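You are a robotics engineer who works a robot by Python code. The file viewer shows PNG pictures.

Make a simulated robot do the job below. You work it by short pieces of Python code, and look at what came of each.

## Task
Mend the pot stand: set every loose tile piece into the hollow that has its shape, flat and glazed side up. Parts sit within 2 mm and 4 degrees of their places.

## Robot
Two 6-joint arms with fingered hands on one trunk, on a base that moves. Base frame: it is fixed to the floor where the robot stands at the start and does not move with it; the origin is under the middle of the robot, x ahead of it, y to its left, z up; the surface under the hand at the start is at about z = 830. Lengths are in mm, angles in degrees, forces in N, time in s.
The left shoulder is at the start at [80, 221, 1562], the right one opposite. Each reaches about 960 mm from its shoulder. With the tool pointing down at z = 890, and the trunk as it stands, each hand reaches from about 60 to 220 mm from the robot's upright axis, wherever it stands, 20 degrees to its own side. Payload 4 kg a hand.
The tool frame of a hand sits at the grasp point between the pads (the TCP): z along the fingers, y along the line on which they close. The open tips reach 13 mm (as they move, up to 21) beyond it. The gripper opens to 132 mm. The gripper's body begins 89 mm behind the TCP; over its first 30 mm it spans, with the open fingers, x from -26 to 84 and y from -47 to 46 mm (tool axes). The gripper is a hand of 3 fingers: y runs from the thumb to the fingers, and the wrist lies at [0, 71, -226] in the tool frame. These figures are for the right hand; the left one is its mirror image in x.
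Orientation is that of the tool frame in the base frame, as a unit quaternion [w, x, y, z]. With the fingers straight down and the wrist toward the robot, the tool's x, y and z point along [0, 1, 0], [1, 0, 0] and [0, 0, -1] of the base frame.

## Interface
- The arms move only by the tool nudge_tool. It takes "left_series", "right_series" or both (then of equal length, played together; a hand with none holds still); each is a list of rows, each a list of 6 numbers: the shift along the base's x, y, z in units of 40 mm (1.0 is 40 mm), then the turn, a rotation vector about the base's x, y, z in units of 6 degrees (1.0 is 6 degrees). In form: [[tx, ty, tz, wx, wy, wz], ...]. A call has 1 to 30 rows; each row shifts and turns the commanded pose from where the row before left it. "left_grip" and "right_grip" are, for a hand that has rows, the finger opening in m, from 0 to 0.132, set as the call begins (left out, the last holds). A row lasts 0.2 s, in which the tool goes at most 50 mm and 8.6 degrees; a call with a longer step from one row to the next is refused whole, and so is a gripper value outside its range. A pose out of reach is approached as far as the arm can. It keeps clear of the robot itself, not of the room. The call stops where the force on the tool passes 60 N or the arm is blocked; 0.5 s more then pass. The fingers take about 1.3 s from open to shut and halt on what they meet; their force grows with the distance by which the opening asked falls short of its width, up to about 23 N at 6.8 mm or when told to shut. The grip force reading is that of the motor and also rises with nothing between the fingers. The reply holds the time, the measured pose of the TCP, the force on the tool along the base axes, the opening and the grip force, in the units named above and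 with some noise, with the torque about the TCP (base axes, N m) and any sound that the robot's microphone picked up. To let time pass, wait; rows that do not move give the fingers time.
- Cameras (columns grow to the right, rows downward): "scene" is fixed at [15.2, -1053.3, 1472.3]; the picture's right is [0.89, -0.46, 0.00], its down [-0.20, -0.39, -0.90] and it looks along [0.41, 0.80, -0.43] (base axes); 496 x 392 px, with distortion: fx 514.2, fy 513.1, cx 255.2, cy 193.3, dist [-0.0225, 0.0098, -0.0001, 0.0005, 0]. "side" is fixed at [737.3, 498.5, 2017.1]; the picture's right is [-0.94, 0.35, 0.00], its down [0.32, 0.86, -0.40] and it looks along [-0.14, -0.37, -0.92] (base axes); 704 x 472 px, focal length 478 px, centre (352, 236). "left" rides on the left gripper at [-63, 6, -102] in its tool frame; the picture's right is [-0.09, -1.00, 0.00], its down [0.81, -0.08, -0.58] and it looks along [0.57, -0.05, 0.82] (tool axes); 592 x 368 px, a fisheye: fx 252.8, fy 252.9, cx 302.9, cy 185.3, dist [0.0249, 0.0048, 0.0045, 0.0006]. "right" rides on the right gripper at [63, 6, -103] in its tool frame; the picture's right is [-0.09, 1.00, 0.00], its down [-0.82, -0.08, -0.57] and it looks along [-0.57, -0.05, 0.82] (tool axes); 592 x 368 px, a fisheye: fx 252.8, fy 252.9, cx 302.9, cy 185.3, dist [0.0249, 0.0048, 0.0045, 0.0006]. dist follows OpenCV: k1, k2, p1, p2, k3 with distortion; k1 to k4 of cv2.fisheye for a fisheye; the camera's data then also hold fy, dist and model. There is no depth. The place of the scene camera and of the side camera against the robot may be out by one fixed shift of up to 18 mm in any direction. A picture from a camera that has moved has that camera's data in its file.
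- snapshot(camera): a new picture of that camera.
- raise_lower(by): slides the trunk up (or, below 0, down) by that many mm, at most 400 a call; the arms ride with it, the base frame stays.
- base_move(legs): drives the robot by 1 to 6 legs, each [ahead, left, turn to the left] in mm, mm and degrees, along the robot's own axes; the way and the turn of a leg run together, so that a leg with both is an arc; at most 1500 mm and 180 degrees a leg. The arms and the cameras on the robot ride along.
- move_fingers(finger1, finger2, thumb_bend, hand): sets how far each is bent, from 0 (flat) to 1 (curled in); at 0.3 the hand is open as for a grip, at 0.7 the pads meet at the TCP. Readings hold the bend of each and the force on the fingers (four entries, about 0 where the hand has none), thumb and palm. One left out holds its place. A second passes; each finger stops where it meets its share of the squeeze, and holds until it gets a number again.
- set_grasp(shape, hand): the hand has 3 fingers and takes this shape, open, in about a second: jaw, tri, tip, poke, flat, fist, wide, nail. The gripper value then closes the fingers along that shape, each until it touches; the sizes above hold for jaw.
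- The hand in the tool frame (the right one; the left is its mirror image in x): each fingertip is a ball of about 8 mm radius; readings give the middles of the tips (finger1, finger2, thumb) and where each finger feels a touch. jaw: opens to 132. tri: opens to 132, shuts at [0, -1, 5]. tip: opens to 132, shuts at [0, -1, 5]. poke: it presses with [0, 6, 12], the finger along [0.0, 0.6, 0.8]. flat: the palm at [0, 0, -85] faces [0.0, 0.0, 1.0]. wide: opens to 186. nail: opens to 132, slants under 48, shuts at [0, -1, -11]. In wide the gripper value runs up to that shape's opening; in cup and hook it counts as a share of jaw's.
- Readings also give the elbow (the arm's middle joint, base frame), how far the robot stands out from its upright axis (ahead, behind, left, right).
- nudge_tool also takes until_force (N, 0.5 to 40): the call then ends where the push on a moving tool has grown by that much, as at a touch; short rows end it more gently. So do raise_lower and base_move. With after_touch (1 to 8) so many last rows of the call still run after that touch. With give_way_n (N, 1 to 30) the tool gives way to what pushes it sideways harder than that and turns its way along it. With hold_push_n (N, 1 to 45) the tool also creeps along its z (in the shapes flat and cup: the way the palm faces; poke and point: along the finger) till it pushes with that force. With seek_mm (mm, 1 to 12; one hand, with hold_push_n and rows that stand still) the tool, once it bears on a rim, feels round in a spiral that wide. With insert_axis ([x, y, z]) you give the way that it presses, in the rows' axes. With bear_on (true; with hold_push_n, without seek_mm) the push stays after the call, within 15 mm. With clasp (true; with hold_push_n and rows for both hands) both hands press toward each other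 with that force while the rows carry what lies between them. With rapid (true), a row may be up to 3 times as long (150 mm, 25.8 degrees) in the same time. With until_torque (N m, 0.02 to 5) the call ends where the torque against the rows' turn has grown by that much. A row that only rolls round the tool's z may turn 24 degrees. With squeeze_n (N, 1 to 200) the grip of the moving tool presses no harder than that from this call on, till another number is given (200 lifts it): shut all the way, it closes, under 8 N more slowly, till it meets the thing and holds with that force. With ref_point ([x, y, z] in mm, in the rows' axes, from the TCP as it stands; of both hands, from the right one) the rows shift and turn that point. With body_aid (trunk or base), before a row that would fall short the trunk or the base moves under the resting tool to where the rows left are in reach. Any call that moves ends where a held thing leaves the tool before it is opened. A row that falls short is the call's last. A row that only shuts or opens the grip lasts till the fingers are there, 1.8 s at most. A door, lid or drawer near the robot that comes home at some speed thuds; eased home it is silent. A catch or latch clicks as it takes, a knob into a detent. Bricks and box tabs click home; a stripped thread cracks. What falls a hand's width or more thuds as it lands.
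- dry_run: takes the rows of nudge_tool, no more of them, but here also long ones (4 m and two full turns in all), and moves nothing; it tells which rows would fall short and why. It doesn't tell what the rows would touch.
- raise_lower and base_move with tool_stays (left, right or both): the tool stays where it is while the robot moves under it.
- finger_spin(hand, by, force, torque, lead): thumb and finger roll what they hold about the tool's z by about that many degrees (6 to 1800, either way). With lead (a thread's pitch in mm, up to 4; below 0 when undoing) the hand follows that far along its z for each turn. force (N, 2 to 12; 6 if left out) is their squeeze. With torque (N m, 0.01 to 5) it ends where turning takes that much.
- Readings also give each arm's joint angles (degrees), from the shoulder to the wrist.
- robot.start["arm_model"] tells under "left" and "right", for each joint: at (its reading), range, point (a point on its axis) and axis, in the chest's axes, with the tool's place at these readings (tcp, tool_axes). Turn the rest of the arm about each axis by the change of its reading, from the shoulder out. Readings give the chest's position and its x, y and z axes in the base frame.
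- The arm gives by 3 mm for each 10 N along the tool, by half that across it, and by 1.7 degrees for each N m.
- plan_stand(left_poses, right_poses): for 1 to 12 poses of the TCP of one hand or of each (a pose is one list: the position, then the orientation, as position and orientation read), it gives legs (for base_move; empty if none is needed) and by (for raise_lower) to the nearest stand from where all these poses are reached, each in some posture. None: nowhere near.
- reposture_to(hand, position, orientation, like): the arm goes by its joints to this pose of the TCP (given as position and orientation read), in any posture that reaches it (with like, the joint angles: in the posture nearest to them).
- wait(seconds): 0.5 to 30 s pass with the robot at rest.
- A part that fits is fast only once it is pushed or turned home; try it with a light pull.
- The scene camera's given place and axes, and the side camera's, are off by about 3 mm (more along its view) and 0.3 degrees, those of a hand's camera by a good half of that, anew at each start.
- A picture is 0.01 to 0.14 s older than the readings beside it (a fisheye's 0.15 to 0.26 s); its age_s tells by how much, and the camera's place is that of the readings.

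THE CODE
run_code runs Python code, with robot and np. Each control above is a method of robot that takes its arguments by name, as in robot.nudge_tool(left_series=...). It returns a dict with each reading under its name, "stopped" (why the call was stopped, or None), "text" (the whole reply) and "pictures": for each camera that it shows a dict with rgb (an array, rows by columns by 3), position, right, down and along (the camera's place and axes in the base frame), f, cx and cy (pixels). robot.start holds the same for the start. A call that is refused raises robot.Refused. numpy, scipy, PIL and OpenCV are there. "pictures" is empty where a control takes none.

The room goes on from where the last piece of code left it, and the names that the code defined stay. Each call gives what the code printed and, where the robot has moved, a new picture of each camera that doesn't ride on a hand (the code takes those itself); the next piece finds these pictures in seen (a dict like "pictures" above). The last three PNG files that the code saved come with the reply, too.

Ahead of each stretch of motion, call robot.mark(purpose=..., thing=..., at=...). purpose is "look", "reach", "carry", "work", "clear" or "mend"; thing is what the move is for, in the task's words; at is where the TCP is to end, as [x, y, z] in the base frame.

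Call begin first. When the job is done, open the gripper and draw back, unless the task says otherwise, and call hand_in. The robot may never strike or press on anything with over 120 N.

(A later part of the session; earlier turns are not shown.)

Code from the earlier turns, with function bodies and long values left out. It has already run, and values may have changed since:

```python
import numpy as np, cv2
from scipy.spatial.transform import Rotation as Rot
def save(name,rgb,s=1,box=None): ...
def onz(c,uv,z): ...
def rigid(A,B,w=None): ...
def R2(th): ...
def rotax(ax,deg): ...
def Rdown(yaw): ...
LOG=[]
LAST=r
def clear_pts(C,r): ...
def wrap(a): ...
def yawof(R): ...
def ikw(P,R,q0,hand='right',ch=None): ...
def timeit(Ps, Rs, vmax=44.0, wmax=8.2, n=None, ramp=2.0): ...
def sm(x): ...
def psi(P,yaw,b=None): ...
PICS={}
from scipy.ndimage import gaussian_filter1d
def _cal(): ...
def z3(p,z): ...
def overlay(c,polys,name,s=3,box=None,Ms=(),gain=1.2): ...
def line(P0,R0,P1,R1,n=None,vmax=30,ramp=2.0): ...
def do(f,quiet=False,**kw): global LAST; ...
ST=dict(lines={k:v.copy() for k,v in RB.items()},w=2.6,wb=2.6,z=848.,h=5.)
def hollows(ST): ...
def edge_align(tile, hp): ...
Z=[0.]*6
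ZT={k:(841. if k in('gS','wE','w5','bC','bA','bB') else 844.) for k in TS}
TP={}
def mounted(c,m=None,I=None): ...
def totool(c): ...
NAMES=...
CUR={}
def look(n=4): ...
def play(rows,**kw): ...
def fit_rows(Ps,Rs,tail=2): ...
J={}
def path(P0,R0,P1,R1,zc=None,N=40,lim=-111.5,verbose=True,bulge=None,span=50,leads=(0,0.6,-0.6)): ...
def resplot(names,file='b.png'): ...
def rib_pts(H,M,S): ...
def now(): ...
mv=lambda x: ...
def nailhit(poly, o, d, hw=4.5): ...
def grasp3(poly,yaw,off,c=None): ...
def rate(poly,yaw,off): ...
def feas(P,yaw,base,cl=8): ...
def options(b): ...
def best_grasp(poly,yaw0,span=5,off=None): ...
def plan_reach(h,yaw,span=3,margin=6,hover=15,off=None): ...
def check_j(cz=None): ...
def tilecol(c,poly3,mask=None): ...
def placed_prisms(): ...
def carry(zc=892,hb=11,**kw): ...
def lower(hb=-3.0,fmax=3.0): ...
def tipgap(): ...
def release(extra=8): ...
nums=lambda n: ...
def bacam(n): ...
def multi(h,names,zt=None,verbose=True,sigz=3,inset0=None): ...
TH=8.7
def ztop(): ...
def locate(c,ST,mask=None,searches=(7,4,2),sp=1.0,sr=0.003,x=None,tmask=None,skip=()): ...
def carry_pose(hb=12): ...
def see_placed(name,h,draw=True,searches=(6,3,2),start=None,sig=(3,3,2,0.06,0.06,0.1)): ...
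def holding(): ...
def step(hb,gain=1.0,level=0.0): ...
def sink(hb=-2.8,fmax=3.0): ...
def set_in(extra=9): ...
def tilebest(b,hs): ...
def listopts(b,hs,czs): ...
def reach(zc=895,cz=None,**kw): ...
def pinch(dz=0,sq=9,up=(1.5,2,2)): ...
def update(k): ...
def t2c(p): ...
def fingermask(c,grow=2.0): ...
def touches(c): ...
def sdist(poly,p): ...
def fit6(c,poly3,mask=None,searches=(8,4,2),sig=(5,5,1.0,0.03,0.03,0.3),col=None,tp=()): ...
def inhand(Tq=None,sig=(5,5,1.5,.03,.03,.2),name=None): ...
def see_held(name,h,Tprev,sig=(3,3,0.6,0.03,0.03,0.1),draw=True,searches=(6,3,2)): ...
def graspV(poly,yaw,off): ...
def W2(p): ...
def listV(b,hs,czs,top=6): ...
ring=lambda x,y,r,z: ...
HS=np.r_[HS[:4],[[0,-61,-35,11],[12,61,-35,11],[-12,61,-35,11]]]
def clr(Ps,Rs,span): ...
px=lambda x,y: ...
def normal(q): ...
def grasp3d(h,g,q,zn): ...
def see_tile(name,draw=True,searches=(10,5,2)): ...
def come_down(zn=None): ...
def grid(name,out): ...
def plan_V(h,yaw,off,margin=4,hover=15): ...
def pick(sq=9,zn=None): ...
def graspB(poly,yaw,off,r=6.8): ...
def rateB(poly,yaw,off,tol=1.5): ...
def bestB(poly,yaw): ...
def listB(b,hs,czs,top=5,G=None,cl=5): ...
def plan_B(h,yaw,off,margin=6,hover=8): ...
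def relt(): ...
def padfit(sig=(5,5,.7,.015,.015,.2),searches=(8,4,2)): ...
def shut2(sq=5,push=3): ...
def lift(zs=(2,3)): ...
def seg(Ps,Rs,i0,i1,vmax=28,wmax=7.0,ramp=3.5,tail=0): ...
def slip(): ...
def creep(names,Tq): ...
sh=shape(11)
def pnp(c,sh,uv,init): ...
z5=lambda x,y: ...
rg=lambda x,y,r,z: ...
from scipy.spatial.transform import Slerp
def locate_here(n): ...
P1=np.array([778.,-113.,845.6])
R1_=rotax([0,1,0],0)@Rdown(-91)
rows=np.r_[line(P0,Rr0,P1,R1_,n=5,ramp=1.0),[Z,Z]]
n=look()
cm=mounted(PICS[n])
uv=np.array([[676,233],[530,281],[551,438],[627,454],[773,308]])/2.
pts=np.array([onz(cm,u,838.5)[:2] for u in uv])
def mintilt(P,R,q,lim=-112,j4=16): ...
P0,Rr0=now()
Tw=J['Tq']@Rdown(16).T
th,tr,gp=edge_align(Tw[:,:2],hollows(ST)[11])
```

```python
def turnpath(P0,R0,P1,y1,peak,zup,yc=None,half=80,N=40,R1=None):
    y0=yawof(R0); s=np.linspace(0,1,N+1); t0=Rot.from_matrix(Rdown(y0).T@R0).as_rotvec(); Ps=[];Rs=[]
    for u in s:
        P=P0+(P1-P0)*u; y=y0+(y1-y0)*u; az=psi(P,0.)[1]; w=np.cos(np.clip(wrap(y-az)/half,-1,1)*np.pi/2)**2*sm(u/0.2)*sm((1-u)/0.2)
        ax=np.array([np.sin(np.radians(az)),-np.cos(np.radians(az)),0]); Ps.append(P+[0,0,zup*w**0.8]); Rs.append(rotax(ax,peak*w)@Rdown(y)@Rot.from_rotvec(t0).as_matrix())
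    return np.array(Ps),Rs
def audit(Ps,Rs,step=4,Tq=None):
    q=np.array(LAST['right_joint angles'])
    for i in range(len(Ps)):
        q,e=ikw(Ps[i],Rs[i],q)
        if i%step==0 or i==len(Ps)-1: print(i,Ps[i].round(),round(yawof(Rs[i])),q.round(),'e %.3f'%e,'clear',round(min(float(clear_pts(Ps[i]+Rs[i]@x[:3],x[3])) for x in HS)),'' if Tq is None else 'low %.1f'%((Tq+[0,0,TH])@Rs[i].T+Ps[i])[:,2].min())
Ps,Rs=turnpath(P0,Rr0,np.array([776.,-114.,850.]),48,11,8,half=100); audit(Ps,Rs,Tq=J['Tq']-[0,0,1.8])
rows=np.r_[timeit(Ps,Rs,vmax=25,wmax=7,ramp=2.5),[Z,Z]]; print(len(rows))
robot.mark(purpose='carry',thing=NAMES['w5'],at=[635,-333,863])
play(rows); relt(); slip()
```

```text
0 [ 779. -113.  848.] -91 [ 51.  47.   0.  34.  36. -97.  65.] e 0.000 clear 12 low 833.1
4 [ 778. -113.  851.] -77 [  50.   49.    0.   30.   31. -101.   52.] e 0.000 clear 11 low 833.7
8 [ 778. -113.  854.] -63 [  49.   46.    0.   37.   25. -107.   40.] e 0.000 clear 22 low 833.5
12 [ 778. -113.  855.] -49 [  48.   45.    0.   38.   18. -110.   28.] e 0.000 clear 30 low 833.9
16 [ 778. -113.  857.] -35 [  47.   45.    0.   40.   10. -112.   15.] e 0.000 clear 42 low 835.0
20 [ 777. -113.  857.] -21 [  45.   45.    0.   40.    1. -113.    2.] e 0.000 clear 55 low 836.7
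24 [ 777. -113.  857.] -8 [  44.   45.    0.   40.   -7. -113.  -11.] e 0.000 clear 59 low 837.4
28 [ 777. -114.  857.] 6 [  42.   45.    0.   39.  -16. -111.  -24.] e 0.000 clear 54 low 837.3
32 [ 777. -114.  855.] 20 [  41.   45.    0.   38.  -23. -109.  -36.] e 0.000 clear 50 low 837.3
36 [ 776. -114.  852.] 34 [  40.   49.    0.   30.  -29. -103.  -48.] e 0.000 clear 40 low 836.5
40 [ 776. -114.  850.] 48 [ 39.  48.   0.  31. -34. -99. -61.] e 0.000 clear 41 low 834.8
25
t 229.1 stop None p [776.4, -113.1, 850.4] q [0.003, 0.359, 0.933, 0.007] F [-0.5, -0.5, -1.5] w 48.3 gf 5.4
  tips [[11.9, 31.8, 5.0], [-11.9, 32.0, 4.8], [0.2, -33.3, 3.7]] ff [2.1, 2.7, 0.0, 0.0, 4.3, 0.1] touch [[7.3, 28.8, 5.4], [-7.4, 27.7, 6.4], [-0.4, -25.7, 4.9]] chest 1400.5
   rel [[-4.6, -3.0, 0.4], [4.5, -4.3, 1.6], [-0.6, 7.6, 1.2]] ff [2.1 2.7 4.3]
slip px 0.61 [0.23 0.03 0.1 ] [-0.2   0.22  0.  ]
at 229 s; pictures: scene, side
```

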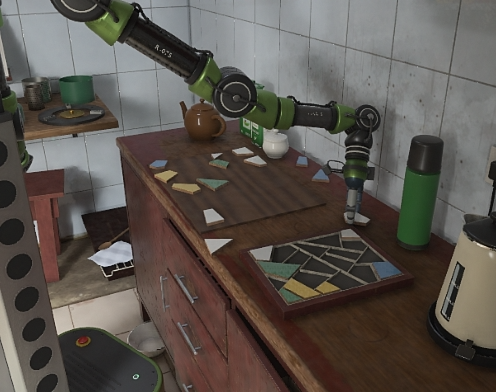

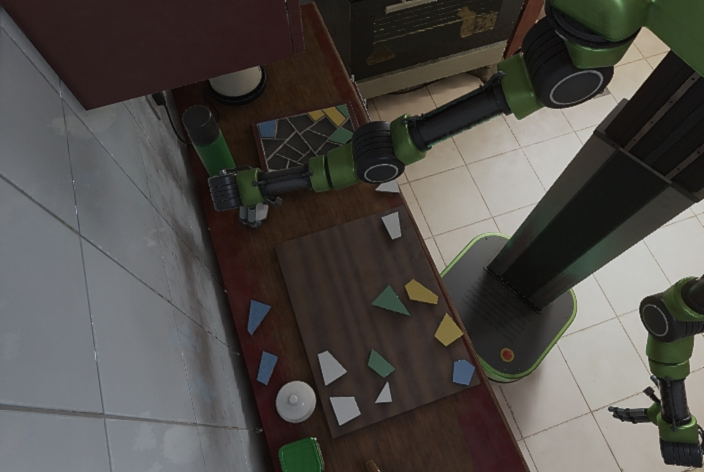

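```python
P1,R1_=carry_pose(7.5); P0,Rr0=now(); print(P1,yawof(R1_))
N=50; s=np.linspace(0,1,N+1); u=sm((s-0.08)/0.92); zc=P1[2]+3
z=P0[2]+(zc-P0[2])*sm(s/0.26)+(P1[2]-zc)*sm((s-0.7)/0.3); y0=yawof(Rr0); y1=yawof(R1_); t0=Rot.from_matrix(Rdown(y0).T@Rr0).as_rotvec()
nt=normal(J['Tq']); tl=np.cross(nt,[0,0,1.]); print('tile tilt in hand',np.degrees(tl).round(1))
Ps=np.c_[P0[0]+(P1[0]-P0[0])*u+8*4*u*(1-u),P0[1]+(P1[1]-P0[1])*u,z]; Rs=[Rdown(y0+(y1-y0)*sm((x-0.45)/0.55))@Rot.from_rotvec(t0*(1-x)).as_matrix() for x in u]
audit(Ps,Rs,Tq=J['Tq']-[0,0,1.8])
def timeit2(Ps,Rs,vmax=22,wmax=6,amax=4.5,bmax=2.2):
    # rows with a bound on the change from row to row
    Ps=np.array(Ps); RR=Rot.from_matrix(np.array(Rs)); dP=np.diff(Ps,axis=0); dR=np.degrees((RR[1:]*RR[:-1].inv()).as_rotvec())
    ds=np.maximum(np.linalg.norm(dP,axis=1)/vmax,np.linalg.norm(dR,axis=1)/wmax)+1e-9; S=np.r_[0,np.cumsum(ds)]
    g=np.linspace(0,S[-1],400); h=g[1]; X=np.stack([np.interp(g,S,c) for c in np.c_[Ps/amax,np.r_[np.zeros((1,3)),np.cumsum(dR,0)]/bmax].T],-1)
    X1=gaussian_filter1d(np.gradient(X,h,axis=0),0.5/h,axis=0,mode='nearest'); X2=np.gradient(X1,h,axis=0); nm=lambda A:np.maximum(np.linalg.norm(A[:,:3],axis=1),np.linalg.norm(A[:,3:],axis=1))
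    v=np.minimum(1,1/np.sqrt(nm(X2)+1e-9)); acc=0.9/np.maximum(nm(X1),1e-6); v[0]=v[-1]=0
    for i in range(1,len(g)): v[i]=min(v[i],np.sqrt(v[i-1]**2+2*acc[i]*h))
    for i in range(len(g)-2,-1,-1): v[i]=min(v[i],np.sqrt(v[i+1]**2+2*acc[i]*h))
    t=np.r_[0,np.cumsum(2*h/(v[1:]+v[:-1]))]; n=int(np.ceil(t[-1])); sk=np.interp(np.linspace(0,t[-1],n+1),t,g)
    Pn=np.stack([np.interp(sk,S,Ps[:,k]) for k in range(3)],-1); Rn=Slerp(S,RR)(np.clip(sk,0,S[-1]))
    return np.c_[np.diff(Pn,axis=0)/40,np.degrees((Rn[1:]*Rn[:-1].inv()).as_rotvec())/6]
rows=np.r_[timeit2(Ps,Rs),[Z,Z]]; print((rows*[40,40,40,6,6,6]).round(1).T)
```

```text
[ 635.49889077 -333.43112311  874.5975761 ] 16.639037708574982
tile tilt in hand [-0.3 -0.8  0. ]
0 [ 779. -114.  851.] 48 [ 39.  48.   0.  31. -34. -98. -61.] e 0.000 clear 40 low 835.2
4 [ 779. -114.  857.] 48 [  39.   48.    0.   33.  -34. -100.  -62.] e 0.000 clear 40 low 841.3
8 [ 776. -118.  869.] 48 [  40.   46.    0.   38.  -35. -102.  -64.] e 0.000 clear 43 low 853.3
12 [ 769. -131.  877.] 48 [  41.   45.    0.   42.  -36. -104.  -67.] e 0.000 clear 49 low 861.8
16 [ 759. -151.  878.] 48 [  43.   43.    0.   45.  -36. -104.  -69.] e 0.000 clear 58 low 862.3
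20 [ 745. -175.  878.] 48 [  45.   42.    0.   47.  -37. -103.  -72.] e 0.000 clear 48 low 862.3
24 [ 729. -202.  878.] 48 [  48.   41.    0.   50.  -38. -102.  -75.] e 0.000 clear 40 low 862.3
28 [ 710. -231.  878.] 46 [  52.   40.    0.   51.  -38. -102.  -76.] e 0.000 clear 26 low 862.3
32 [ 691. -259.  878.] 38 [  55.   41.    0.   49.  -37. -104.  -72.] e 0.000 clear 13 low 862.3
36 [ 673. -285.  878.] 28 [  58.   44.    0.   44.  -36. -107.  -65.] e 0.000 clear 13 low 862.2
40 [ 656. -307.  877.] 21 [  61.   45.    0.   41.  -34. -108.  -60.] e 0.000 clear 24 low 861.5
44 [ 644. -323.  876.] 17 [  63.   47.    0.   38.  -33. -108.  -58.] e 0.000 clear 39 low 860.3
48 [ 636. -332.  875.] 17 [  64.   47.    0.   38.  -34. -107.  -59.] e 0.000 clear 48 low 859.4
50 [ 635. -333.  875.] 17 [  65.   47.    0.   38.  -34. -107.  -59.] e 0.000 clear 49 low 859.3
[[  0.   -0.1  -1.7  -3.7  -5.4  -7.5  -9.6 -10.6 -10.9 -11.  -10.1 -11.5 -10.9 -10.6 -11.3 -10.   -7.9  -5.7  -3.4  -1.2   0.    0. ]
 [  0.   -0.2  -3.4  -7.1 -10.3 -13.9 -17.  -18.1 -17.9 -17.3 -15.4 -17.  -15.6 -14.8 -15.3 -13.3 -10.2  -7.2  -4.3  -1.5   0.    0. ]
 [  1.9   5.7   8.7   7.2   3.3   0.1   0.    0.    0.    0.    0.    0.    0.   -0.   -0.3  -0.6  -0.7  -0.7  -0.5  -0.2   0.    0. ]
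 [  0.   -0.   -0.   -0.   -0.   -0.   -0.   -0.   -0.   -0.   -0.   -0.   -0.   -0.   -0.   -0.   -0.   -0.   -0.   -0.    0.    0. ]
 [  0.    0.    0.    0.    0.    0.    0.1   0.1   0.1   0.1   0.1   0.1   0.1   0.1   0.1   0.1   0.    0.    0.    0.    0.    0. ]
 [  0.    0.    0.   -0.    0.   -0.   -0.    0.   -0.   -0.3  -2.4  -4.9  -5.7  -5.7  -5.5  -3.8  -2.   -0.8  -0.2  -0.    0.    0. ]]
at 229 s; pictures: none, as the robot has not moved
```

```python
Rs=[Rdown(y0+(y1-y0)*sm((x-0.54)/0.46))@Rot.from_rotvec(t0*(1-x)).as_matrix() for x in u]
print(min(min(float(clear_pts(P_+R_@x[:3],x[3])) for x in HS) for P_,R_ in zip(Ps,Rs)))
play(np.r_[timeit2(Ps,Rs),[Z,Z]]); relt(); slip()
J['s']=see_held(CUR['pic'],J['h'],J['Tq'],sig=(2,2,0.4,0.01,0.01,0.1)); J['Tq']=J['s']['Tq']
```

```text
14.977721637914627
t 230.5 stop stopped in row 5 (right hand): the held thing left the tool; p [774.4, -117.3, 866.3] q [0.002, 0.36, 0.933, 0.008] F [0.3, -0.4, -0.4] w 30.9 gf 0.1
  tips [[11.8, 23.0, 5.0], [-12.6, 24.2, 5.4], [-0.7, -24.4, 3.6]] ff [0.1, 0.0, 0.1, 0.0, 0.1, 0.0] touch None chest 1399.9
  TEXT ['stopped in row 5 (right hand): the held thing left the tool; the commanded pose is now the measured one']
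Traceback (most recent call last):
  File "code144", line 3, in <module>
    play(np.r_[timeit2(Ps,Rs),[Z,Z]]); relt(); slip()
    ~~~~^^^^^^^^^^^^^^^^^^^^^^^^^^^^^
  File "code42", line 58, in play
    if r['stopped']: raise RuntimeError('stopped')
                     ^^^^^^^^^^^^^^^^^^^^^^^^^^^^^
RuntimeError: stopped
at 231 s; pictures: scene, side
```

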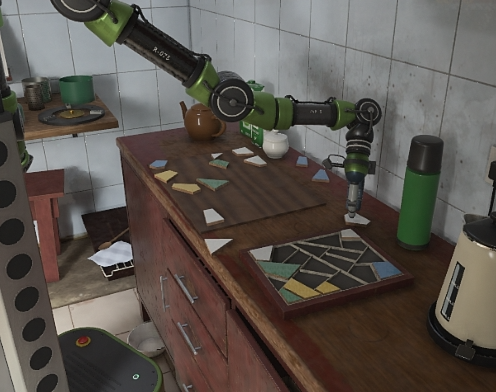

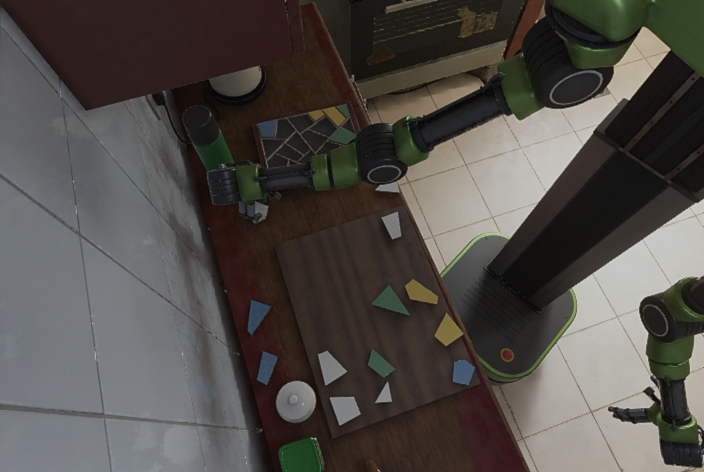

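```python
for i,L_ in enumerate(LOG):
    if isinstance(L_,tuple) and len(L_)==2 and i>=76:
        kw,r=L_; A=np.array(kw.get('right_series',[[0]*6]))*[40,40,40,6,6,6]
        print(i,r['t'],len(A),'gf',r['right_finger_force'],'F',r['right_force'],'meanF',r.get('right_mean force'),'J',np.round(r['right_joint angles']),'chest',r['chest position'][2],(r['stopped'] or '')[:20],{k:v for k,v in kw.items() if k!='right_series'})
A=np.array(LOG[90][0]['right_series'])*[40,40,40,6,6,6]; print(A.round(1).T)
n=look(); cm=mounted(PICS[n]); save('a.png',np.clip(cm['rgb']*1.3,0,255),2)
Pb=np.array(LOG[-2][1]['right_position']); print((J['Tq']@Rr0.T+Pb).round(1))
```

```text
76 179.3 1 gf 0.0 F [-0.1, -0.8, 0.4] meanF [-0.53, -0.28, -0.04] J [ 50.  46.   0.  38.  37. -64. 113.] chest 1402.4  {'seconds': 0.5}
77 180.6 5 gf 0.1 F [-0.2, -0.5, -0.7] meanF [0.11, -0.32, -0.02] J [ 50.  48.   0.  32.  38. -61. 110.] chest 1402.4  {}
78 183.1 9 gf 8.0 F [0.5, 0.1, -0.1] meanF [-0.18, 0.06, -0.32] J [ 50.  47.   0.  33.  38. -62. 110.] chest 1402.4  {'right_grip': 0.0, 'squeeze_n': 8}
79 184.4 17 gf 0.0 F [-0.2, 0.2, 0.6] meanF None J [ 51.  39.   0.  55.  38. -79. 106.] chest 1402.4 stopped in row 5 (ri {}
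80 186.7 7 gf 0.0 F [1.0, -0.5, 0.1] meanF [0.42, -0.07, -0.36] J [ 49.  38.   0.  50.  32. -63. 124.] chest 1402.4  {'right_grip': np.float64(0.0804)}
81 189.4 11 gf 0.0 F [0.4, -0.1, 1.1] meanF None J [ 49.  40.   0.  46.  32. -60. 123.] chest 1402.4 stopped in row 11 (r {'until_force': 3.5}
82 191.5 5 gf 5.0 F [0.3, 0.5, 3.0] meanF [0.24, -0.19, 2.88] J [ 49.  40.   0.  46.  32. -60. 123.] chest 1402.4  {'right_grip': 0.0, 'squeeze_n': 5, 'hold_push_n': 3}
83 192.6 4 gf 5.1 F [0.1, 0.8, -0.4] meanF [0.17, -0.14, -0.44] J [ 49.  39.   0.  47.  32. -60. 123.] chest 1402.4  {}
84 194.0 17 gf 0.1 F [0.4, 0.0, 0.7] meanF None J [ 51.  35.   0.  61.  36. -77. 113.] chest 1402.4 stopped in row 5 (ri {}
85 196.9 7 gf 0.0 F [1.2, 0.3, 0.0] meanF [0.15, -0.06, -0.1] J [ 49.  37.   0.  52.  32. -64. 125.] chest 1402.4  {'right_grip': np.float64(0.0803)}
86 199.1 10 gf 0.0 F [-0.1, 0.8, 0.8] meanF None J [ 49.  38.   0.  49.  32. -61. 124.] chest 1402.3 stopped in row 8 (ri {'until_force': 3.5}
87 201.7 5 gf 6.8 F [0.1, 0.5, 3.4] meanF [-0.55, -0.16, 2.72] J [ 49.  38.   0.  49.  32. -61. 124.] chest 1400.8  {'right_grip': 0.0, 'squeeze_n': 7, 'hold_push_n': 3}
88 202.8 5 gf 6.8 F [-0.6, -0.2, -1.1] meanF [-0.04, 0.36, -0.52] J [ 49.  37.   0.  51.  32. -62. 124.] chest 1400.8  {}
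89 203.8 1 gf 6.9 F [0.5, -1.0, 0.0] meanF [0.25, -0.27, -0.46] J [ 49.  37.   0.  51.  32. -62. 124.] chest 1400.8  {'seconds': 1.0}
90 205.1 6 gf 6.9 F [0.3, -0.6, -0.8] meanF [0.35, -0.29, -0.16] J [ 49.  37.   0.  54.  31. -64. 126.] chest 1400.8  {}
91 207.8 13 gf 6.9 F [0.7, -0.1, -2.0] meanF [0.09, 0.41, -0.84] J [ 54.  29.   0.  70.  41. -89.  90.] chest 1400.8  {}
92 211.5 24 gf 0.0 F [-0.6, 0.1, -0.5] meanF None J [  58.   21.    0.   87.   17. -112.   22.] chest 1400.8 stopped in row 17 (r {}
93 215.4 13 gf 0.0 F [0.1, -0.2, 0.3] meanF [0.06, 0.03, -0.43] J [ 59.  45.   0.  36.  37. -98.  54.] chest 1399.9  {'right_grip': 0.118}
94 218.0 11 gf 0.0 F [0.8, 0.1, 0.7] meanF [0.07, -0.05, 0.27] J [ 55.  42.   0.  42.  38. -98.  58.] chest 1399.9  {'until_force': 6}
95 219.6 7 gf 0.0 F [-0.6, 0.3, -0.1] meanF [-0.14, -0.17, -0.17] J [ 53.  45.   0.  37.  37. -97.  61.] chest 1399.9  {'until_force': 6}
96 221.2 7 gf 0.1 F [-0.8, 1.3, 0.4] meanF [-0.19, 0.21, 1.17] J [ 51.  47.   0.  32.  36. -96.  64.] chest 1399.9  {'until_force': 5, 'right_grip': 0.072}
97 223.0 6 gf 5.1 F [0.0, 0.5, 2.2] meanF [0.01, 0.68, 1.89] J [ 51.  46.   0.  33.  36. -96.  65.] chest 1400.5  {'right_grip': 0.0, 'squeeze_n': 5, 'hold_push_n': 3}
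98 224.1 4 gf 5.1 F [1.0, -0.5, -0.9] meanF [0.21, 0.29, -0.68] J [ 51.  46.   0.  35.  36. -97.  65.] chest 1400.5  {}
99 229.1 25 gf 5.4 F [-0.5, -0.5, -1.5] meanF [0.39, -0.24, -0.26] J [ 40.  47.   0.  33. -34. -99. -62.] chest 1400.5  {}
100 230.5 22 gf 0.1 F [0.3, -0.4, -0.4] meanF None J [  40.   45.    0.   39.  -35. -103.  -64.] chest 1399.9 stopped in row 5 (ri {}
[[0. 0. 0. 0. 0. 0.]
 [0. 0. 0. 0. 0. 0.]
 [3. 4. 4. 2. 0. 0.]
 [0. 0. 0. 0. 0. 0.]
 [0. 0. 0. 0. 0. 0.]
 [0. 0. 0. 0. 0. 0.]]
[[ 765.8  -91.9  842.8]
 [ 749.4 -124.7  842.4]
 [ 786.7 -159.1  841.9]
 [ 807.7 -148.5  842.1]
 [ 797.5  -86.8  842.9]]
at 231 s; pictures: a.png
```

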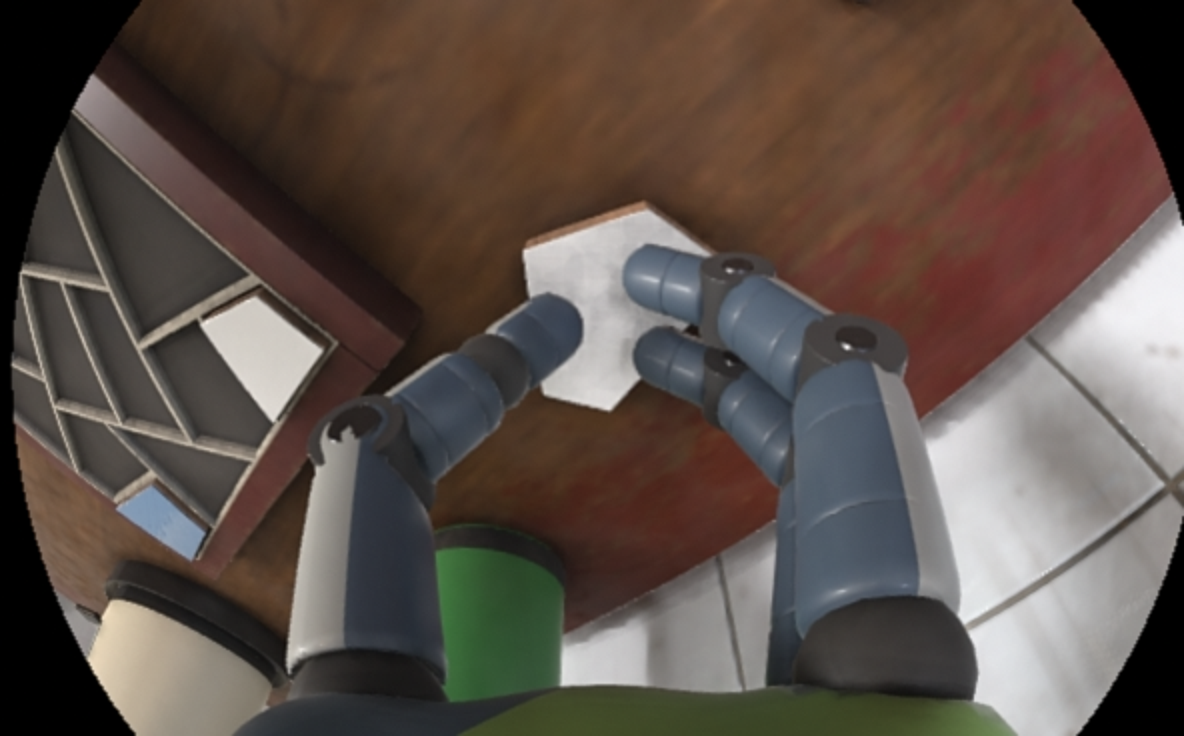

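```python
qh=J['Tq']@Rr0.T+P0; print(qh.round(1))
TP['w5']=qh[:,:2]; d=locate_here(n)
q,x,M,res=fit6(d,z3(qh[:,:2],838.2),fingermask(PICS[n],1),searches=(12,6,3,2),sig=(8,8,1,.004,.004,.2)); print(x[:3].round(1),np.degrees(x[3:]).round(1),1.48*np.median(abs(res)),np.bincount(M[:,0].astype(int)))
overlay(d,[(q,(0,255,255))],'a.png',4,(220,70,420,230),Ms=[M])
TP['w5']=q[:,:2]; update('w5')
for i in (23,24,25,26,27,28,29,30,31,36,37,38,46,47,48):
    L_=LOG[i]
    if isinstance(L_,tuple) and len(L_)==2:
        kw,r=L_; print(i,r['t'],len(kw.get('right_series',[])),'w',r['right_gripper_width'],'gf',r['right_finger_force'],'J',np.round(r['right_joint angles']),r['right_position'],(r['stopped'] or '')[:20],{k:v for k,v in kw.items() if k!='right_series'})
print(robot.start['text'])
```

```text
[[ 768.   -92.5  843. ]
 [ 751.6 -125.3  842.6]
 [ 788.8 -159.8  842.1]
 [ 809.8 -149.1  842.3]
 [ 799.7  -87.4  843.1]]
cam [-1.7 -0.6  1.1] 681 mad 0.17
[-2.  -0.1  0.7] [-0.1 -0.1 -1.9] 0.11353992760829247 [31 16 18 15 10]
w5 [ 781.9 -122.4] -29.6
23 60.7 5 w 41.1 gf 7.2 J [   6.  -26.    0.  103.  -19.  -39. -151.] [455.0, 153.1, 853.4]  {'right_grip': 0.0, 'squeeze_n': 7}
24 65.0 19 w 40.4 gf 6.9 J [  39.  -15.    0.  102.  -30. -104.  -43.] [467.1, -32.5, 894.6]  {}
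25 68.3 19 w 18.4 gf 0.1 J [  75.    1.    0.   86.   20. -112.   30.] [474.5, -166.5, 892.8] stopped in row 15 (r {}
26 72.1 16 w 61.6 gf 0.0 J [ 78.  -8.   0.  94.  36. -66. 113.] [476.0, -160.3, 881.6]  {'right_grip': np.float64(0.0618)}
27 74.4 11 w 61.8 gf 0.1 J [ 78.  -7.   0.  90.  37. -64. 110.] [477.2, -161.4, 865.7] stopped in row 9 (ri {'until_force': 3.5}
28 76.8 5 w 39.2 gf 7.8 J [ 78.  -7.   0.  90.  38. -64. 110.] [476.1, -161.5, 866.1]  {'right_grip': 0.0, 'squeeze_n': 8}
29 77.9 5 w 33.4 gf 8.0 J [ 78.  -8.   0.  92.  37. -65. 111.] [476.0, -160.8, 875.4]  {}
30 80.0 10 w 33.4 gf 7.9 J [ 80. -12.   0.  94.  34. -43. 135.] [471.4, -185.7, 874.4]  {}
31 82.1 11 w 33.2 gf 7.5 J [ 80. -12.   0.  92.  35. -42. 134.] [471.0, -186.8, 868.5] stopped in row 8 (ri {'until_force': 3.0}
36 91.5 6 w 23.5 gf 7.0 J [ 21. -15.   0.  95.  20. -44. 148.] [541.0, 139.8, 858.0]  {'right_grip': 0.0, 'squeeze_n': 7}
37 92.6 5 w 22.2 gf 6.6 J [ 21. -15.   0.  96.  20. -44. 149.] [541.2, 140.5, 861.8]  {}
38 96.1 17 w 22.2 gf 6.9 J [ 91.  20.   0.  58.  41. -78.  86.] [479.1, -340.2, 879.9]  {}
46 114.6 0 w 31.7 gf 9.1 J [   3.   31.    0.   37.  -13. -106.  -20.] [645.6, 246.6, 862.1]  {'seconds': 1.5}
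47 117.1 0 w 31.7 gf 9.2 J [   3.   31.    0.   37.  -13. -106.  -20.] [645.6, 246.6, 862.1]  {'seconds': 2.5}
48 123.6 28 w 31.7 gf 9.4 J [ 86.  12.   0.  72.  38. -94.  74.] [476.9, -254.1, 885.2]  {}
t: 0.0
left_position: [308.4, 719.8, 1028.7]
left_orientation: [0.001, 0.707, 0.707, -0.001]
left_force: [0.1, -0.2, 0.3]
left_wrist_torque: [-0.02, -0.02, -0.02]
left_gripper_width: 131.6
left_finger_force: 0.0
left_shape: jaw
left_bend: [0.3, 0.3, 0.3]
left_finger forces: [0.0, 0.0, 0.1, 0.0, 0.0, 0.0]
left_fingertips: [[-12.0, 74.0, 5.2], [12.1, 73.8, 5.9], [0.2, -74.9, 3.6]]
left_joint angles: [59.2, 32.7, 0.0, 61.8, -36.7, -112.8, -68.3]
left_elbow: [199.5, 422.3, 1268.5]
right_position: [634.2, -247.5, 986.5]
right_orientation: [0.0, 0.707, 0.707, 0.0]
right_force: [1.1, 0.3, 0.7]
right_wrist_torque: [-0.01, 0.0, 0.02]
right_gripper_width: 132.0
right_finger_force: 0.1
right_shape: jaw
right_bend: [0.3, 0.3, 0.3]
right_finger forces: [0.0, 0.0, 0.1, 0.1, 0.0, 0.0]
right_fingertips: [[12.0, 74.2, 5.3], [-12.6, 73.4, 4.8], [-0.1, -75.5, 3.9]]
right_joint angles: [2.6, 46.9, 0.0, 29.0, -1.8, -115.8, -2.8]
right_elbow: [382.1, -232.0, 1335.1]
trunk travel left (down, up): [-815.0, 25.0]
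robot x, y, heading: [-0.9, -1.5, 0.0]
stands out: [761.0, 290.0, 771.0, 294.0]
chest position: [5.4, 2.5, 1561.9]
chest axes: [[1.0, 0.0, -0.0029], [0.0, 1.0, -0.0013], [0.0029, 0.0013, 1.0]]
at 231 s; pictures: a.png
```

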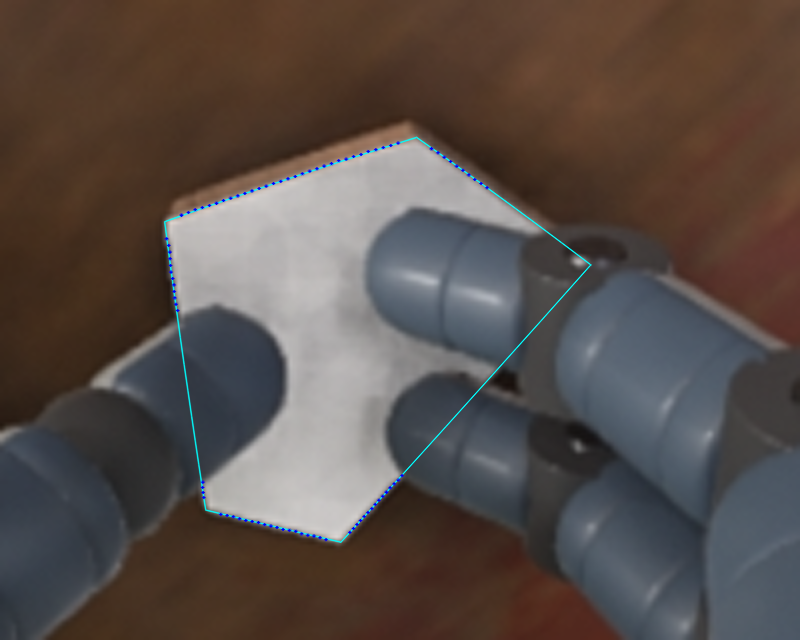

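```python
ZT['w5']=838.7
for y in (153,156,159,162):
    for o in (-4,-3,-2,-1,0):
        g=graspV(sh,y,o); print(y,o,'w %.1f wb %.1f ang %.0f ds %.1f com %.1f'%(g['w'],g['wb'],g['ang'],g['ds'],g['com']),np.round(g['nang']),g['edges'])
plan_V(11,158,-2,margin=4); check_j(1475)
```

```text
153 -4 w 51.1 wb 49.5 ang 12 ds 4.5 com 1.8 [43. 31.  5.] [1, 0, 3]
153 -3 w 50.2 wb 48.6 ang 11 ds 3.0 com 2.8 [43. 31.  5.] [1, 0, 3]
153 -2 w 49.4 wb 47.8 ang 11 ds 1.4 com 2.8 [43. 31.  5.] [1, 0, 3]
153 -1 w 48.7 wb 46.9 ang 10 ds -0.1 com 1.8 [43. 31.  5.] [1, 0, 3]
153 0 w 49.3 wb 47.6 ang 10 ds -1.6 com 0.8 [43. 31.  5.] [1, 0, 3]
156 -4 w 49.8 wb 48.4 ang 9 ds 3.1 com 1.8 [40. 34.  2.] [1, 0, 3]
156 -3 w 49.0 wb 47.6 ang 8 ds 1.6 com 2.8 [40. 34.  2.] [1, 0, 3]
156 -2 w 48.2 wb 46.8 ang 7 ds 0.1 com 2.7 [40. 34.  2.] [1, 0, 3]
156 -1 w 48.9 wb 47.4 ang 7 ds -1.4 com 1.7 [40. 34.  2.] [1, 0, 3]
156 0 w 49.6 wb 48.1 ang 7 ds -3.0 com 0.7 [40. 34.  2.] [1, 0, 3]
159 -4 w 49.0 wb 47.5 ang 6 ds 1.8 com -3.1 [37. 37.  1.] [1, 0, 3]
159 -3 w 48.2 wb 46.8 ang 6 ds 0.3 com -2.1 [37. 37.  1.] [1, 0, 3]
159 -2 w 48.7 wb 47.3 ang 7 ds -1.3 com -1.0 [37. 37.  1.] [1, 0, 3]
159 -1 w 49.5 wb 48.0 ang 8 ds -2.8 com 0.0 [37. 37.  1.] [1, 0, 3]
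159 0 w 50.2 wb 48.7 ang 8 ds -4.3 com 1.1 [37. 37.  1.] [1, 0, 3]
162 -4 w 48.7 wb 47.0 ang 9 ds 0.4 com -3.0 [34. 40.  4.] [1, 0, 3]
162 -3 w 49.0 wb 47.4 ang 10 ds -1.1 com -2.0 [34. 40.  4.] [1, 0, 3]
162 -2 w 49.8 wb 48.1 ang 10 ds -2.6 com -0.9 [34. 40.  4.] [1, 0, 3]
162 -1 w 50.5 wb 48.9 ang 11 ds -4.1 com 0.1 [34. 40.  4.] [1, 0, 3]
162 0 w 51.3 wb 49.7 ang 12 ds -5.6 com 1.2 [34. 40.  4.] [1, 0, 3]
w5 yaw 158.0 off -2.0 w 48.4 ang 6 worst 6 ds -0.8 com -1.1 nang [38. 36.  0.] edges [1, 0, 3] cost 0
  hover True [ 49.  28.   0.  57.  25. -52. 140.] clear 38 body 0
  pick True [ 49.  29.   0.  53.  26. -49. 138.] clear 38 body 0
  over True [ 74.  26.   0.  63.  20. -53. 147.] clear 78 body 0
  place True [ 74.  26.   0.  59.  21. -51. 146.] clear 78 body 0
at 231 s; pictures: none, as the robot has not moved
```

```python
plan_V(11,158,-2.5,margin=4)
_mark=robot.mark
def reach(zc=895,cz=None,purpose='reach',**kw):
    P1,R1_=J['hover']; robot.mark(purpose=purpose,thing=NAMES[J['k']],at=(P1-[0,0,15]).round().tolist())
    D=0 if cz is None else round(LAST['chest position'][2]-cz)
    if D<-8: do(robot.raise_lower,quiet=True,by=float(-D)); D=0
    if D<=8: D=0
    P0,Rr0=now(); Ps,Rs=path(P0,Rr0,P1+[0,0,D],R1_,zc=zc+D,span=J['open']/2+16,**kw); play(fit_rows(Ps,Rs,0 if D else 2),right_grip=round(J['open']/1000,4))
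    if D: do(robot.raise_lower,by=float(-D)); do(robot.wait,quiet=True,seconds=0.5)
    return see_tile(look())
J['cl']=14
q,mad=reach(zc=915,cz=1475,purpose='mend',v0=(-20,50),v1=(-20,50),bulge=0,leads=(0,))
```

```text
w5 yaw 158.0 off -2.5 w 48.1 ang 6 worst 6 ds -0.1 com -1.6 nang [38. 36.  0.] edges [1, 0, 3] cost 0
path yaw 48->-172 lead 0.0 bulge 0 tilt 24 err 0.000 clear 38 body 0 Jmin [  40.   27.    0.   37.  -35. -111.  -64.] Jmax [ 50.  47.   0.  69.  40. -51. 142.]
t 236.6 stop None p [759.9, -81.1, 920.0] q [0.077, 0.968, 0.197, 0.132] F [-0.3, 0.0, 0.0] w 55.7 gf 0.0
  tips [[12.4, 35.3, 4.8], [-11.9, 35.8, 5.0], [0.2, -37.3, 3.7]] ff [0.0, 0.1, 0.0, 0.0, 0.0, 0.1] touch None chest 1476.4
t 240.8 stop None p [778.5, -121.7, 867.1] q [-0.002, 0.752, -0.659, -0.002] F [1.0, 0.5, 0.0] w 55.7 gf 0.0
  tips [[12.4, 35.3, 4.8], [-11.9, 35.8, 5.0], [0.2, -37.3, 3.7]] ff [0.0, 0.0, 0.0, 0.0, 0.0, 0.2] touch None chest 1475.8
tile w5 d [ 3.9 -2.  -0.3] rot [ 0. -0. -0.] [31 45 18 57 26] mad 0.10
at 241 s; pictures: scene, side, a.png
```

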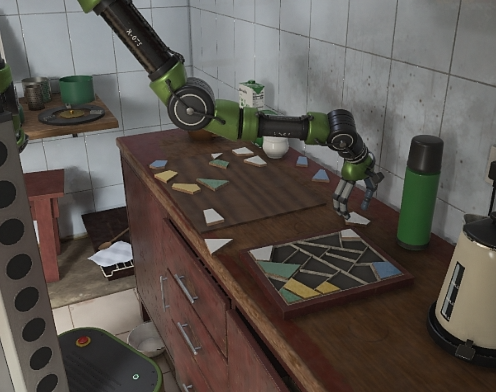

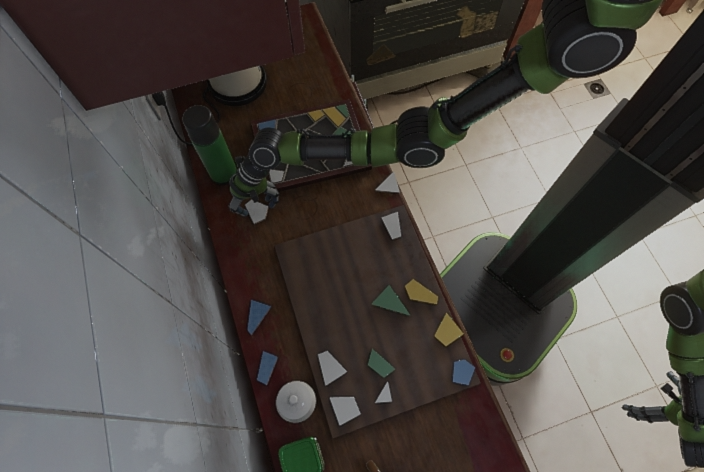

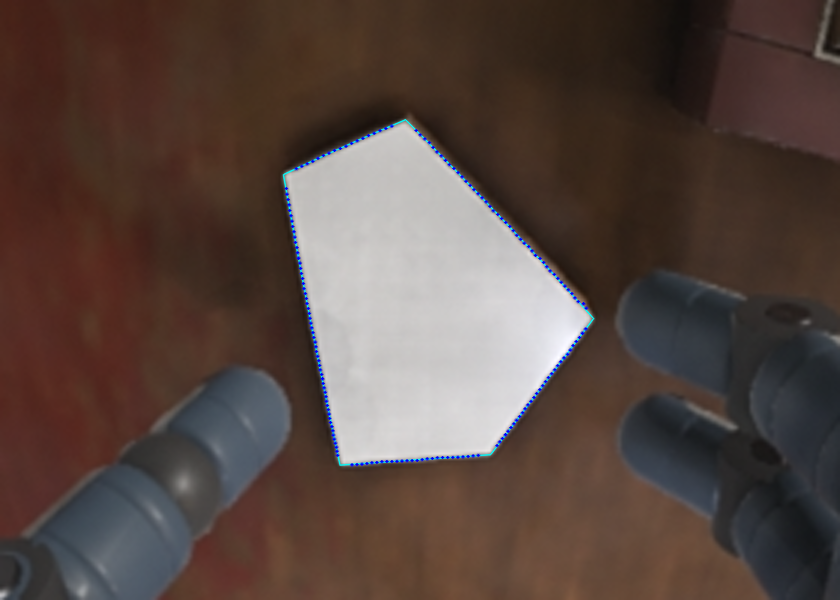

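```python
pick(sq=9,zn=12.3); J['usetouch']=True; relt()
```

```text
down d [-0.9  0.7  0.8] [ 0.  -0.   0.3] z 13.07 [31 45 18 57 26] mad 0.10 ff [0.0, 0.0, 0.1, 0.0, 0.1, 0.0] z read 849.0
t 245.2 stop None p [781.7, -122.0, 852.8] q [0.003, 0.753, -0.658, 0.001] F [1.0, 0.7, -0.4] w 33.2 gf 8.6
  tips [[11.8, 23.6, 5.5], [-11.6, 26.2, 4.3], [0.6, -23.4, 2.5]] ff [2.9, 3.2, 0.0, 0.0, 6.0, 0.0] touch [[7.3, 22.2, 14.0], [-8.0, 24.7, 13.4], [-0.8, -25.0, 13.2]] chest 1475.8
held d [-0.1 -1.4  0.2] [-0.2 -0.1 -0.2] top z under tips [13.6 13.5 13.7] [15 28 18 28 26] mad 0.10 touch off [-0.1  0.3  0.5]
holding True
   rel [[-4.5, -1.4, 8.5], [3.6, -1.5, 9.1], [-1.4, -1.6, 10.7]] ff [2.9 3.2 6. ]
at 245 s; pictures: scene, side, c.png
```

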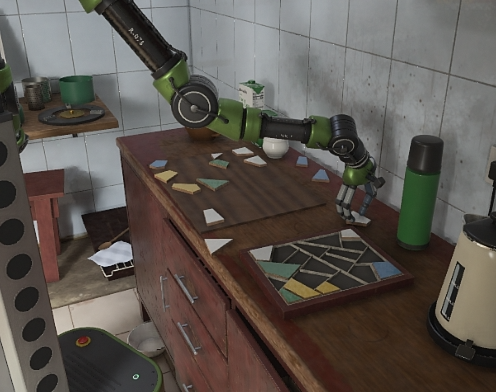

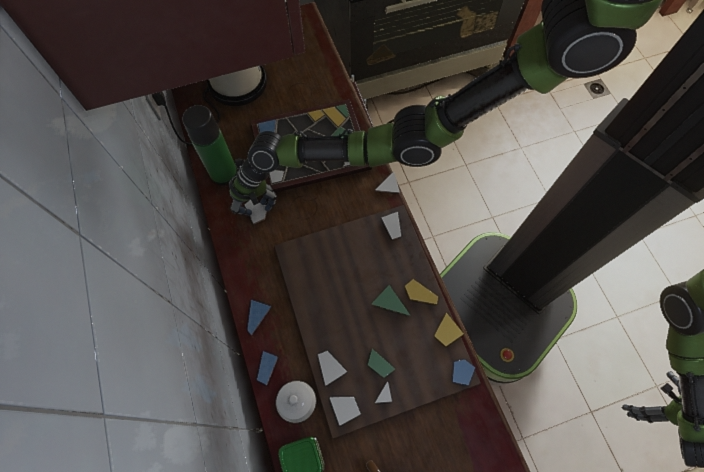

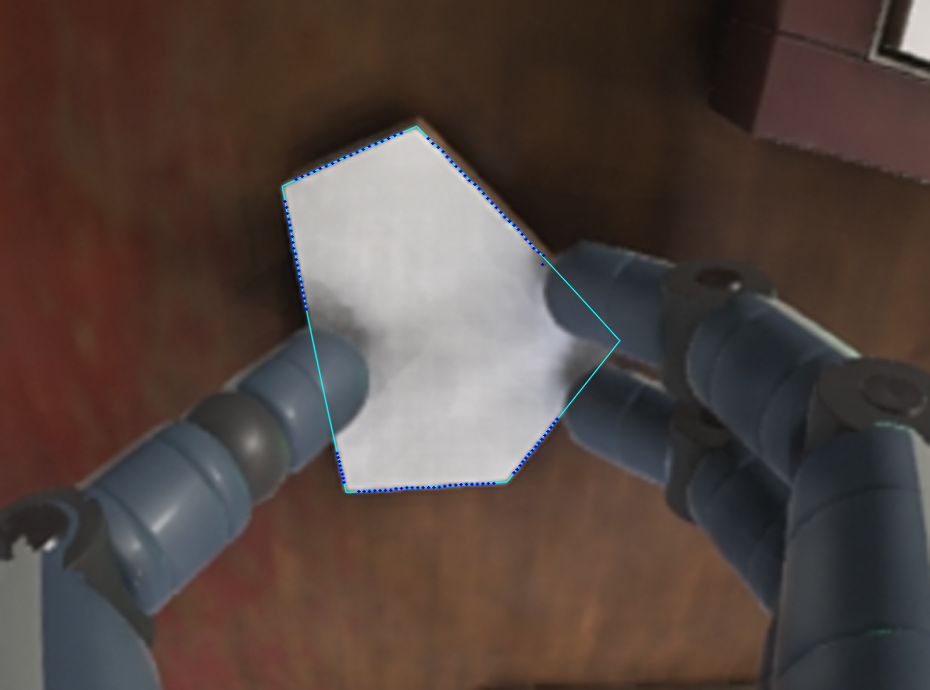

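```python
def lowpath(P0,R0,P1,R1,zc,rise=0.26,start=0.08,v0=(0,0),v1=(0,0),yw=(0.,1.),N=60,y1=None):
    s=np.linspace(0,1,N+1); u=sm((s-start)/(1-start)); z=P0[2]+(zc-P0[2])*sm(s/rise)+(P1[2]-zc)*sm((s-0.72)/0.28)
    y0=yawof(R0); p0,a0=psi(P0,y0); p1,a1=psi(P1,yawof(R1)); y1=y0+(p1+a1)-(p0+a0) if y1 is None else y1
    t0=Rot.from_matrix(Rdown(y0).T@R0).as_rotvec(); t1=Rot.from_matrix(Rdown(y1).T@R1).as_rotvec()
    xy=P0[:2]+np.outer(u,P1[:2]-P0[:2])+np.outer(3*u*(1-u)**2,v0)+np.outer(3*u*u*(1-u),v1)
    f=(lambda x:x) if yw==(0.,1.) else (lambda x:sm((x-yw[0])/(yw[1]-yw[0])))
    return np.c_[xy,z],[Rdown(y0+(y1-y0)*f(x))@Rot.from_rotvec(t0+(t1-t0)*x).as_matrix() for x in u]
def run(rows,**kw):
    r=do(robot.nudge_tool,right_series=np.array(rows,float).tolist(),**kw)
    if r['stopped']: raise RuntimeError('stopped')
    return r
P1,R1_=carry_pose(8); P0,Rr0=now()
Ps,Rs=lowpath(P0,Rr0,P1,R1_,P1[2]+2.5,rise=0.24,start=0.1,v0=(0,15)); audit(Ps,Rs,6,Tq=J['Tq']-[0,0,1.5])
rows=np.r_[timeit2(Ps,Rs,vmax=26,amax=4.5),[Z,Z]]; print((rows*[40,40,40,6,6,6]).round(1).T)
robot.mark(purpose='carry',thing=NAMES['w5'],at=(P1-[0,0,11]).round().tolist())
run(rows); relt(); slip()
J['s']=see_held(CUR['pic'],J['h'],J['Tq'],sig=(2,2,0.4,0.01,0.01,0.1)); J['Tq']=J['s']['Tq']
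```

```text
0 [ 781. -123.  854.] -172 [ 49.  29.   0.  52.  26. -49. 138.] e 0.000 clear 34 low 833.0
6 [ 781. -123.  865.] -172 [ 49.  29.   0.  55.  25. -51. 139.] e 0.000 clear 34 low 844.0
12 [ 776. -129.  881.] -173 [ 50.  28.   0.  60.  24. -54. 141.] e 0.000 clear 33 low 860.1
18 [ 762. -146.  883.] -176 [ 52.  26.   0.  63.  23. -55. 143.] e 0.000 clear 34 low 862.2
24 [ 742. -173.  883.] -180 [ 55.  25.   0.  65.  22. -55. 144.] e 0.000 clear 45 low 862.2
30 [ 719. -207.  883.] 175 [ 59.  24.   0.  66.  21. -56. 145.] e 0.000 clear 31 low 862.3
36 [ 694. -245.  883.] 170 [ 63.  23.   0.  67.  21. -55. 146.] e 0.000 clear 35 low 862.3
42 [ 671. -282.  883.] 166 [ 67.  24.   0.  66.  21. -55. 146.] e 0.000 clear 62 low 862.3
48 [ 651. -312.  883.] 162 [ 71.  25.   0.  65.  21. -54. 147.] e 0.000 clear 90 low 861.8
54 [ 637. -333.  882.] 159 [ 73.  25.   0.  64.  20. -54. 147.] e 0.000 clear 81 low 860.5
60 [ 632. -341.  881.] 158 [ 74.  26.   0.  63.  20. -53. 147.] e 0.000 clear 78 low 859.8
[[  0.    0.   -0.7  -3.7  -6.7  -9.  -11.  -12.8 -14.  -13.7 -13.5 -13.4 -13.  -11.1  -9.2  -7.2  -5.2  -3.1  -1.1   0.    0. ]
 [  0.    0.   -0.8  -4.4  -8.2 -11.6 -14.8 -18.1 -20.6 -20.9 -21.  -21.1 -20.4 -17.3 -14.1 -10.9  -7.8  -4.6  -1.6   0.    0. ]
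 [  1.9   5.8   9.6   8.9   3.1   0.    0.    0.    0.    0.    0.    0.    0.   -0.2  -0.5  -0.6  -0.6  -0.4  -0.2   0.    0. ]
 [  0.    0.    0.    0.    0.    0.   -0.   -0.   -0.   -0.   -0.   -0.   -0.   -0.   -0.   -0.   -0.   -0.   -0.    0.    0. ]
 [  0.    0.   -0.   -0.   -0.   -0.   -0.   -0.   -0.   -0.   -0.   -0.   -0.   -0.   -0.   -0.   -0.   -0.   -0.    0.    0. ]
 [  0.    0.   -0.1  -0.7  -1.3  -1.8  -2.2  -2.6  -2.8  -2.7  -2.7  -2.7  -2.6  -2.2  -1.8  -1.4  -1.   -0.6  -0.2   0.    0. ]]
t 249.5 stop None p [633.5, -341.5, 880.8] q [-0.002, -0.556, 0.831, 0.003] F [0.3, 0.0, -1.2] w 33.1 gf 8.6
  tips [[11.8, 23.6, 5.5], [-11.6, 26.2, 4.3], [0.6, -23.4, 2.5]] ff [3.0, 3.3, 0.0, 0.0, 5.6, 0.1] touch [[7.2, 21.9, 14.1], [-7.2, 25.4, 12.9], [-1.1, -25.4, 13.3]] chest 1475.6
   rel [[-4.6, -1.7, 8.6], [4.4, -0.8, 8.6], [-1.7, -2.0, 10.8]] ff [3.  3.3 5.6]
slip px 2.03 [ 0.42  0.45 -0.13] [ 0.48 -0.22  0.81]
p99 in hand d [-0.01 -0.04 -0.04] [ 0.4 -0.1  0.1] [15 26 18 30 25] mad 0.49 ztool 13.5 | cam [-0.2  1.9  0.2] 665 335 mad 0.20
   need [ 0.32 -1.06] dyaw 1.03 tilt [-0.6 -0.5] hb [9.1 8.6 8.3 8.6 9.3] gaps [0.1 1.  2.3 1.6 0.5] tcp [ 632.4 -339.5  881.4] ff [3.  3.3 5.6]
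at 250 s; pictures: scene, side, a.png
```

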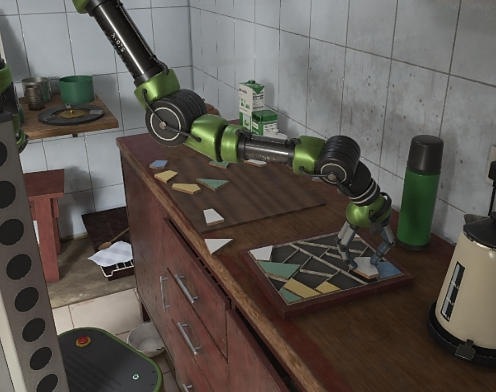

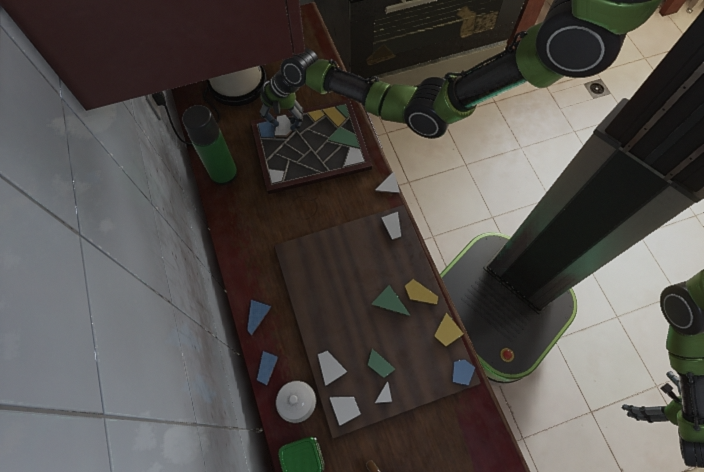

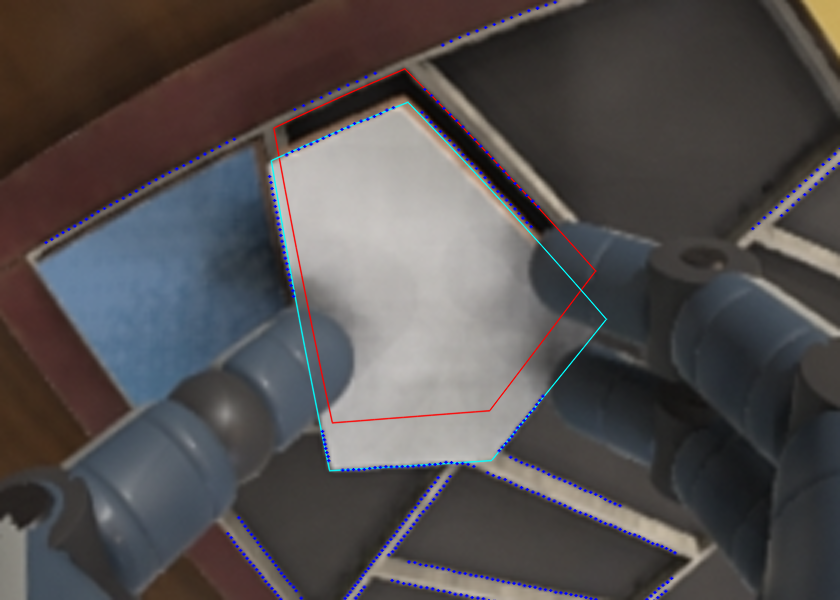

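```python
c=totool(PICS['p98']); Tq0,x,M,res=fit6(c,J['Tq'],fingermask(c,1),searches=(4,2,2),sig=(2,2,1,.02,.02,.1),tp=touches(c)); print(Tq0.round(1),1.48*np.median(abs(res)))
c=totool(PICS['p99']); overlay(c,[(Tq0,(0,255,255))],'c.png',5,(220,60,400,230),gain=1.1)
creep(['p98','p99'],Tq0)
```

```text
[[-30.5   6.7  13.6]
 [ -0.9  28.4  13.7]
 [ 39.2  -2.7  13.8]
 [ 32.2 -25.1  13.8]
 [-30.3 -25.4  13.6]] 0.10315041515513401
p98 245.2  0.02 -0.11 |  0.65 -0.19 |  0.01 -0.00 |  0.01  0.01 |  0.02 -0.01
p99 249.5  0.11  0.21 | -2.67 -3.05 | -0.30 -0.44 |  0.11  0.04 |  0.49 -0.48
at 250 s; pictures: c.png
```

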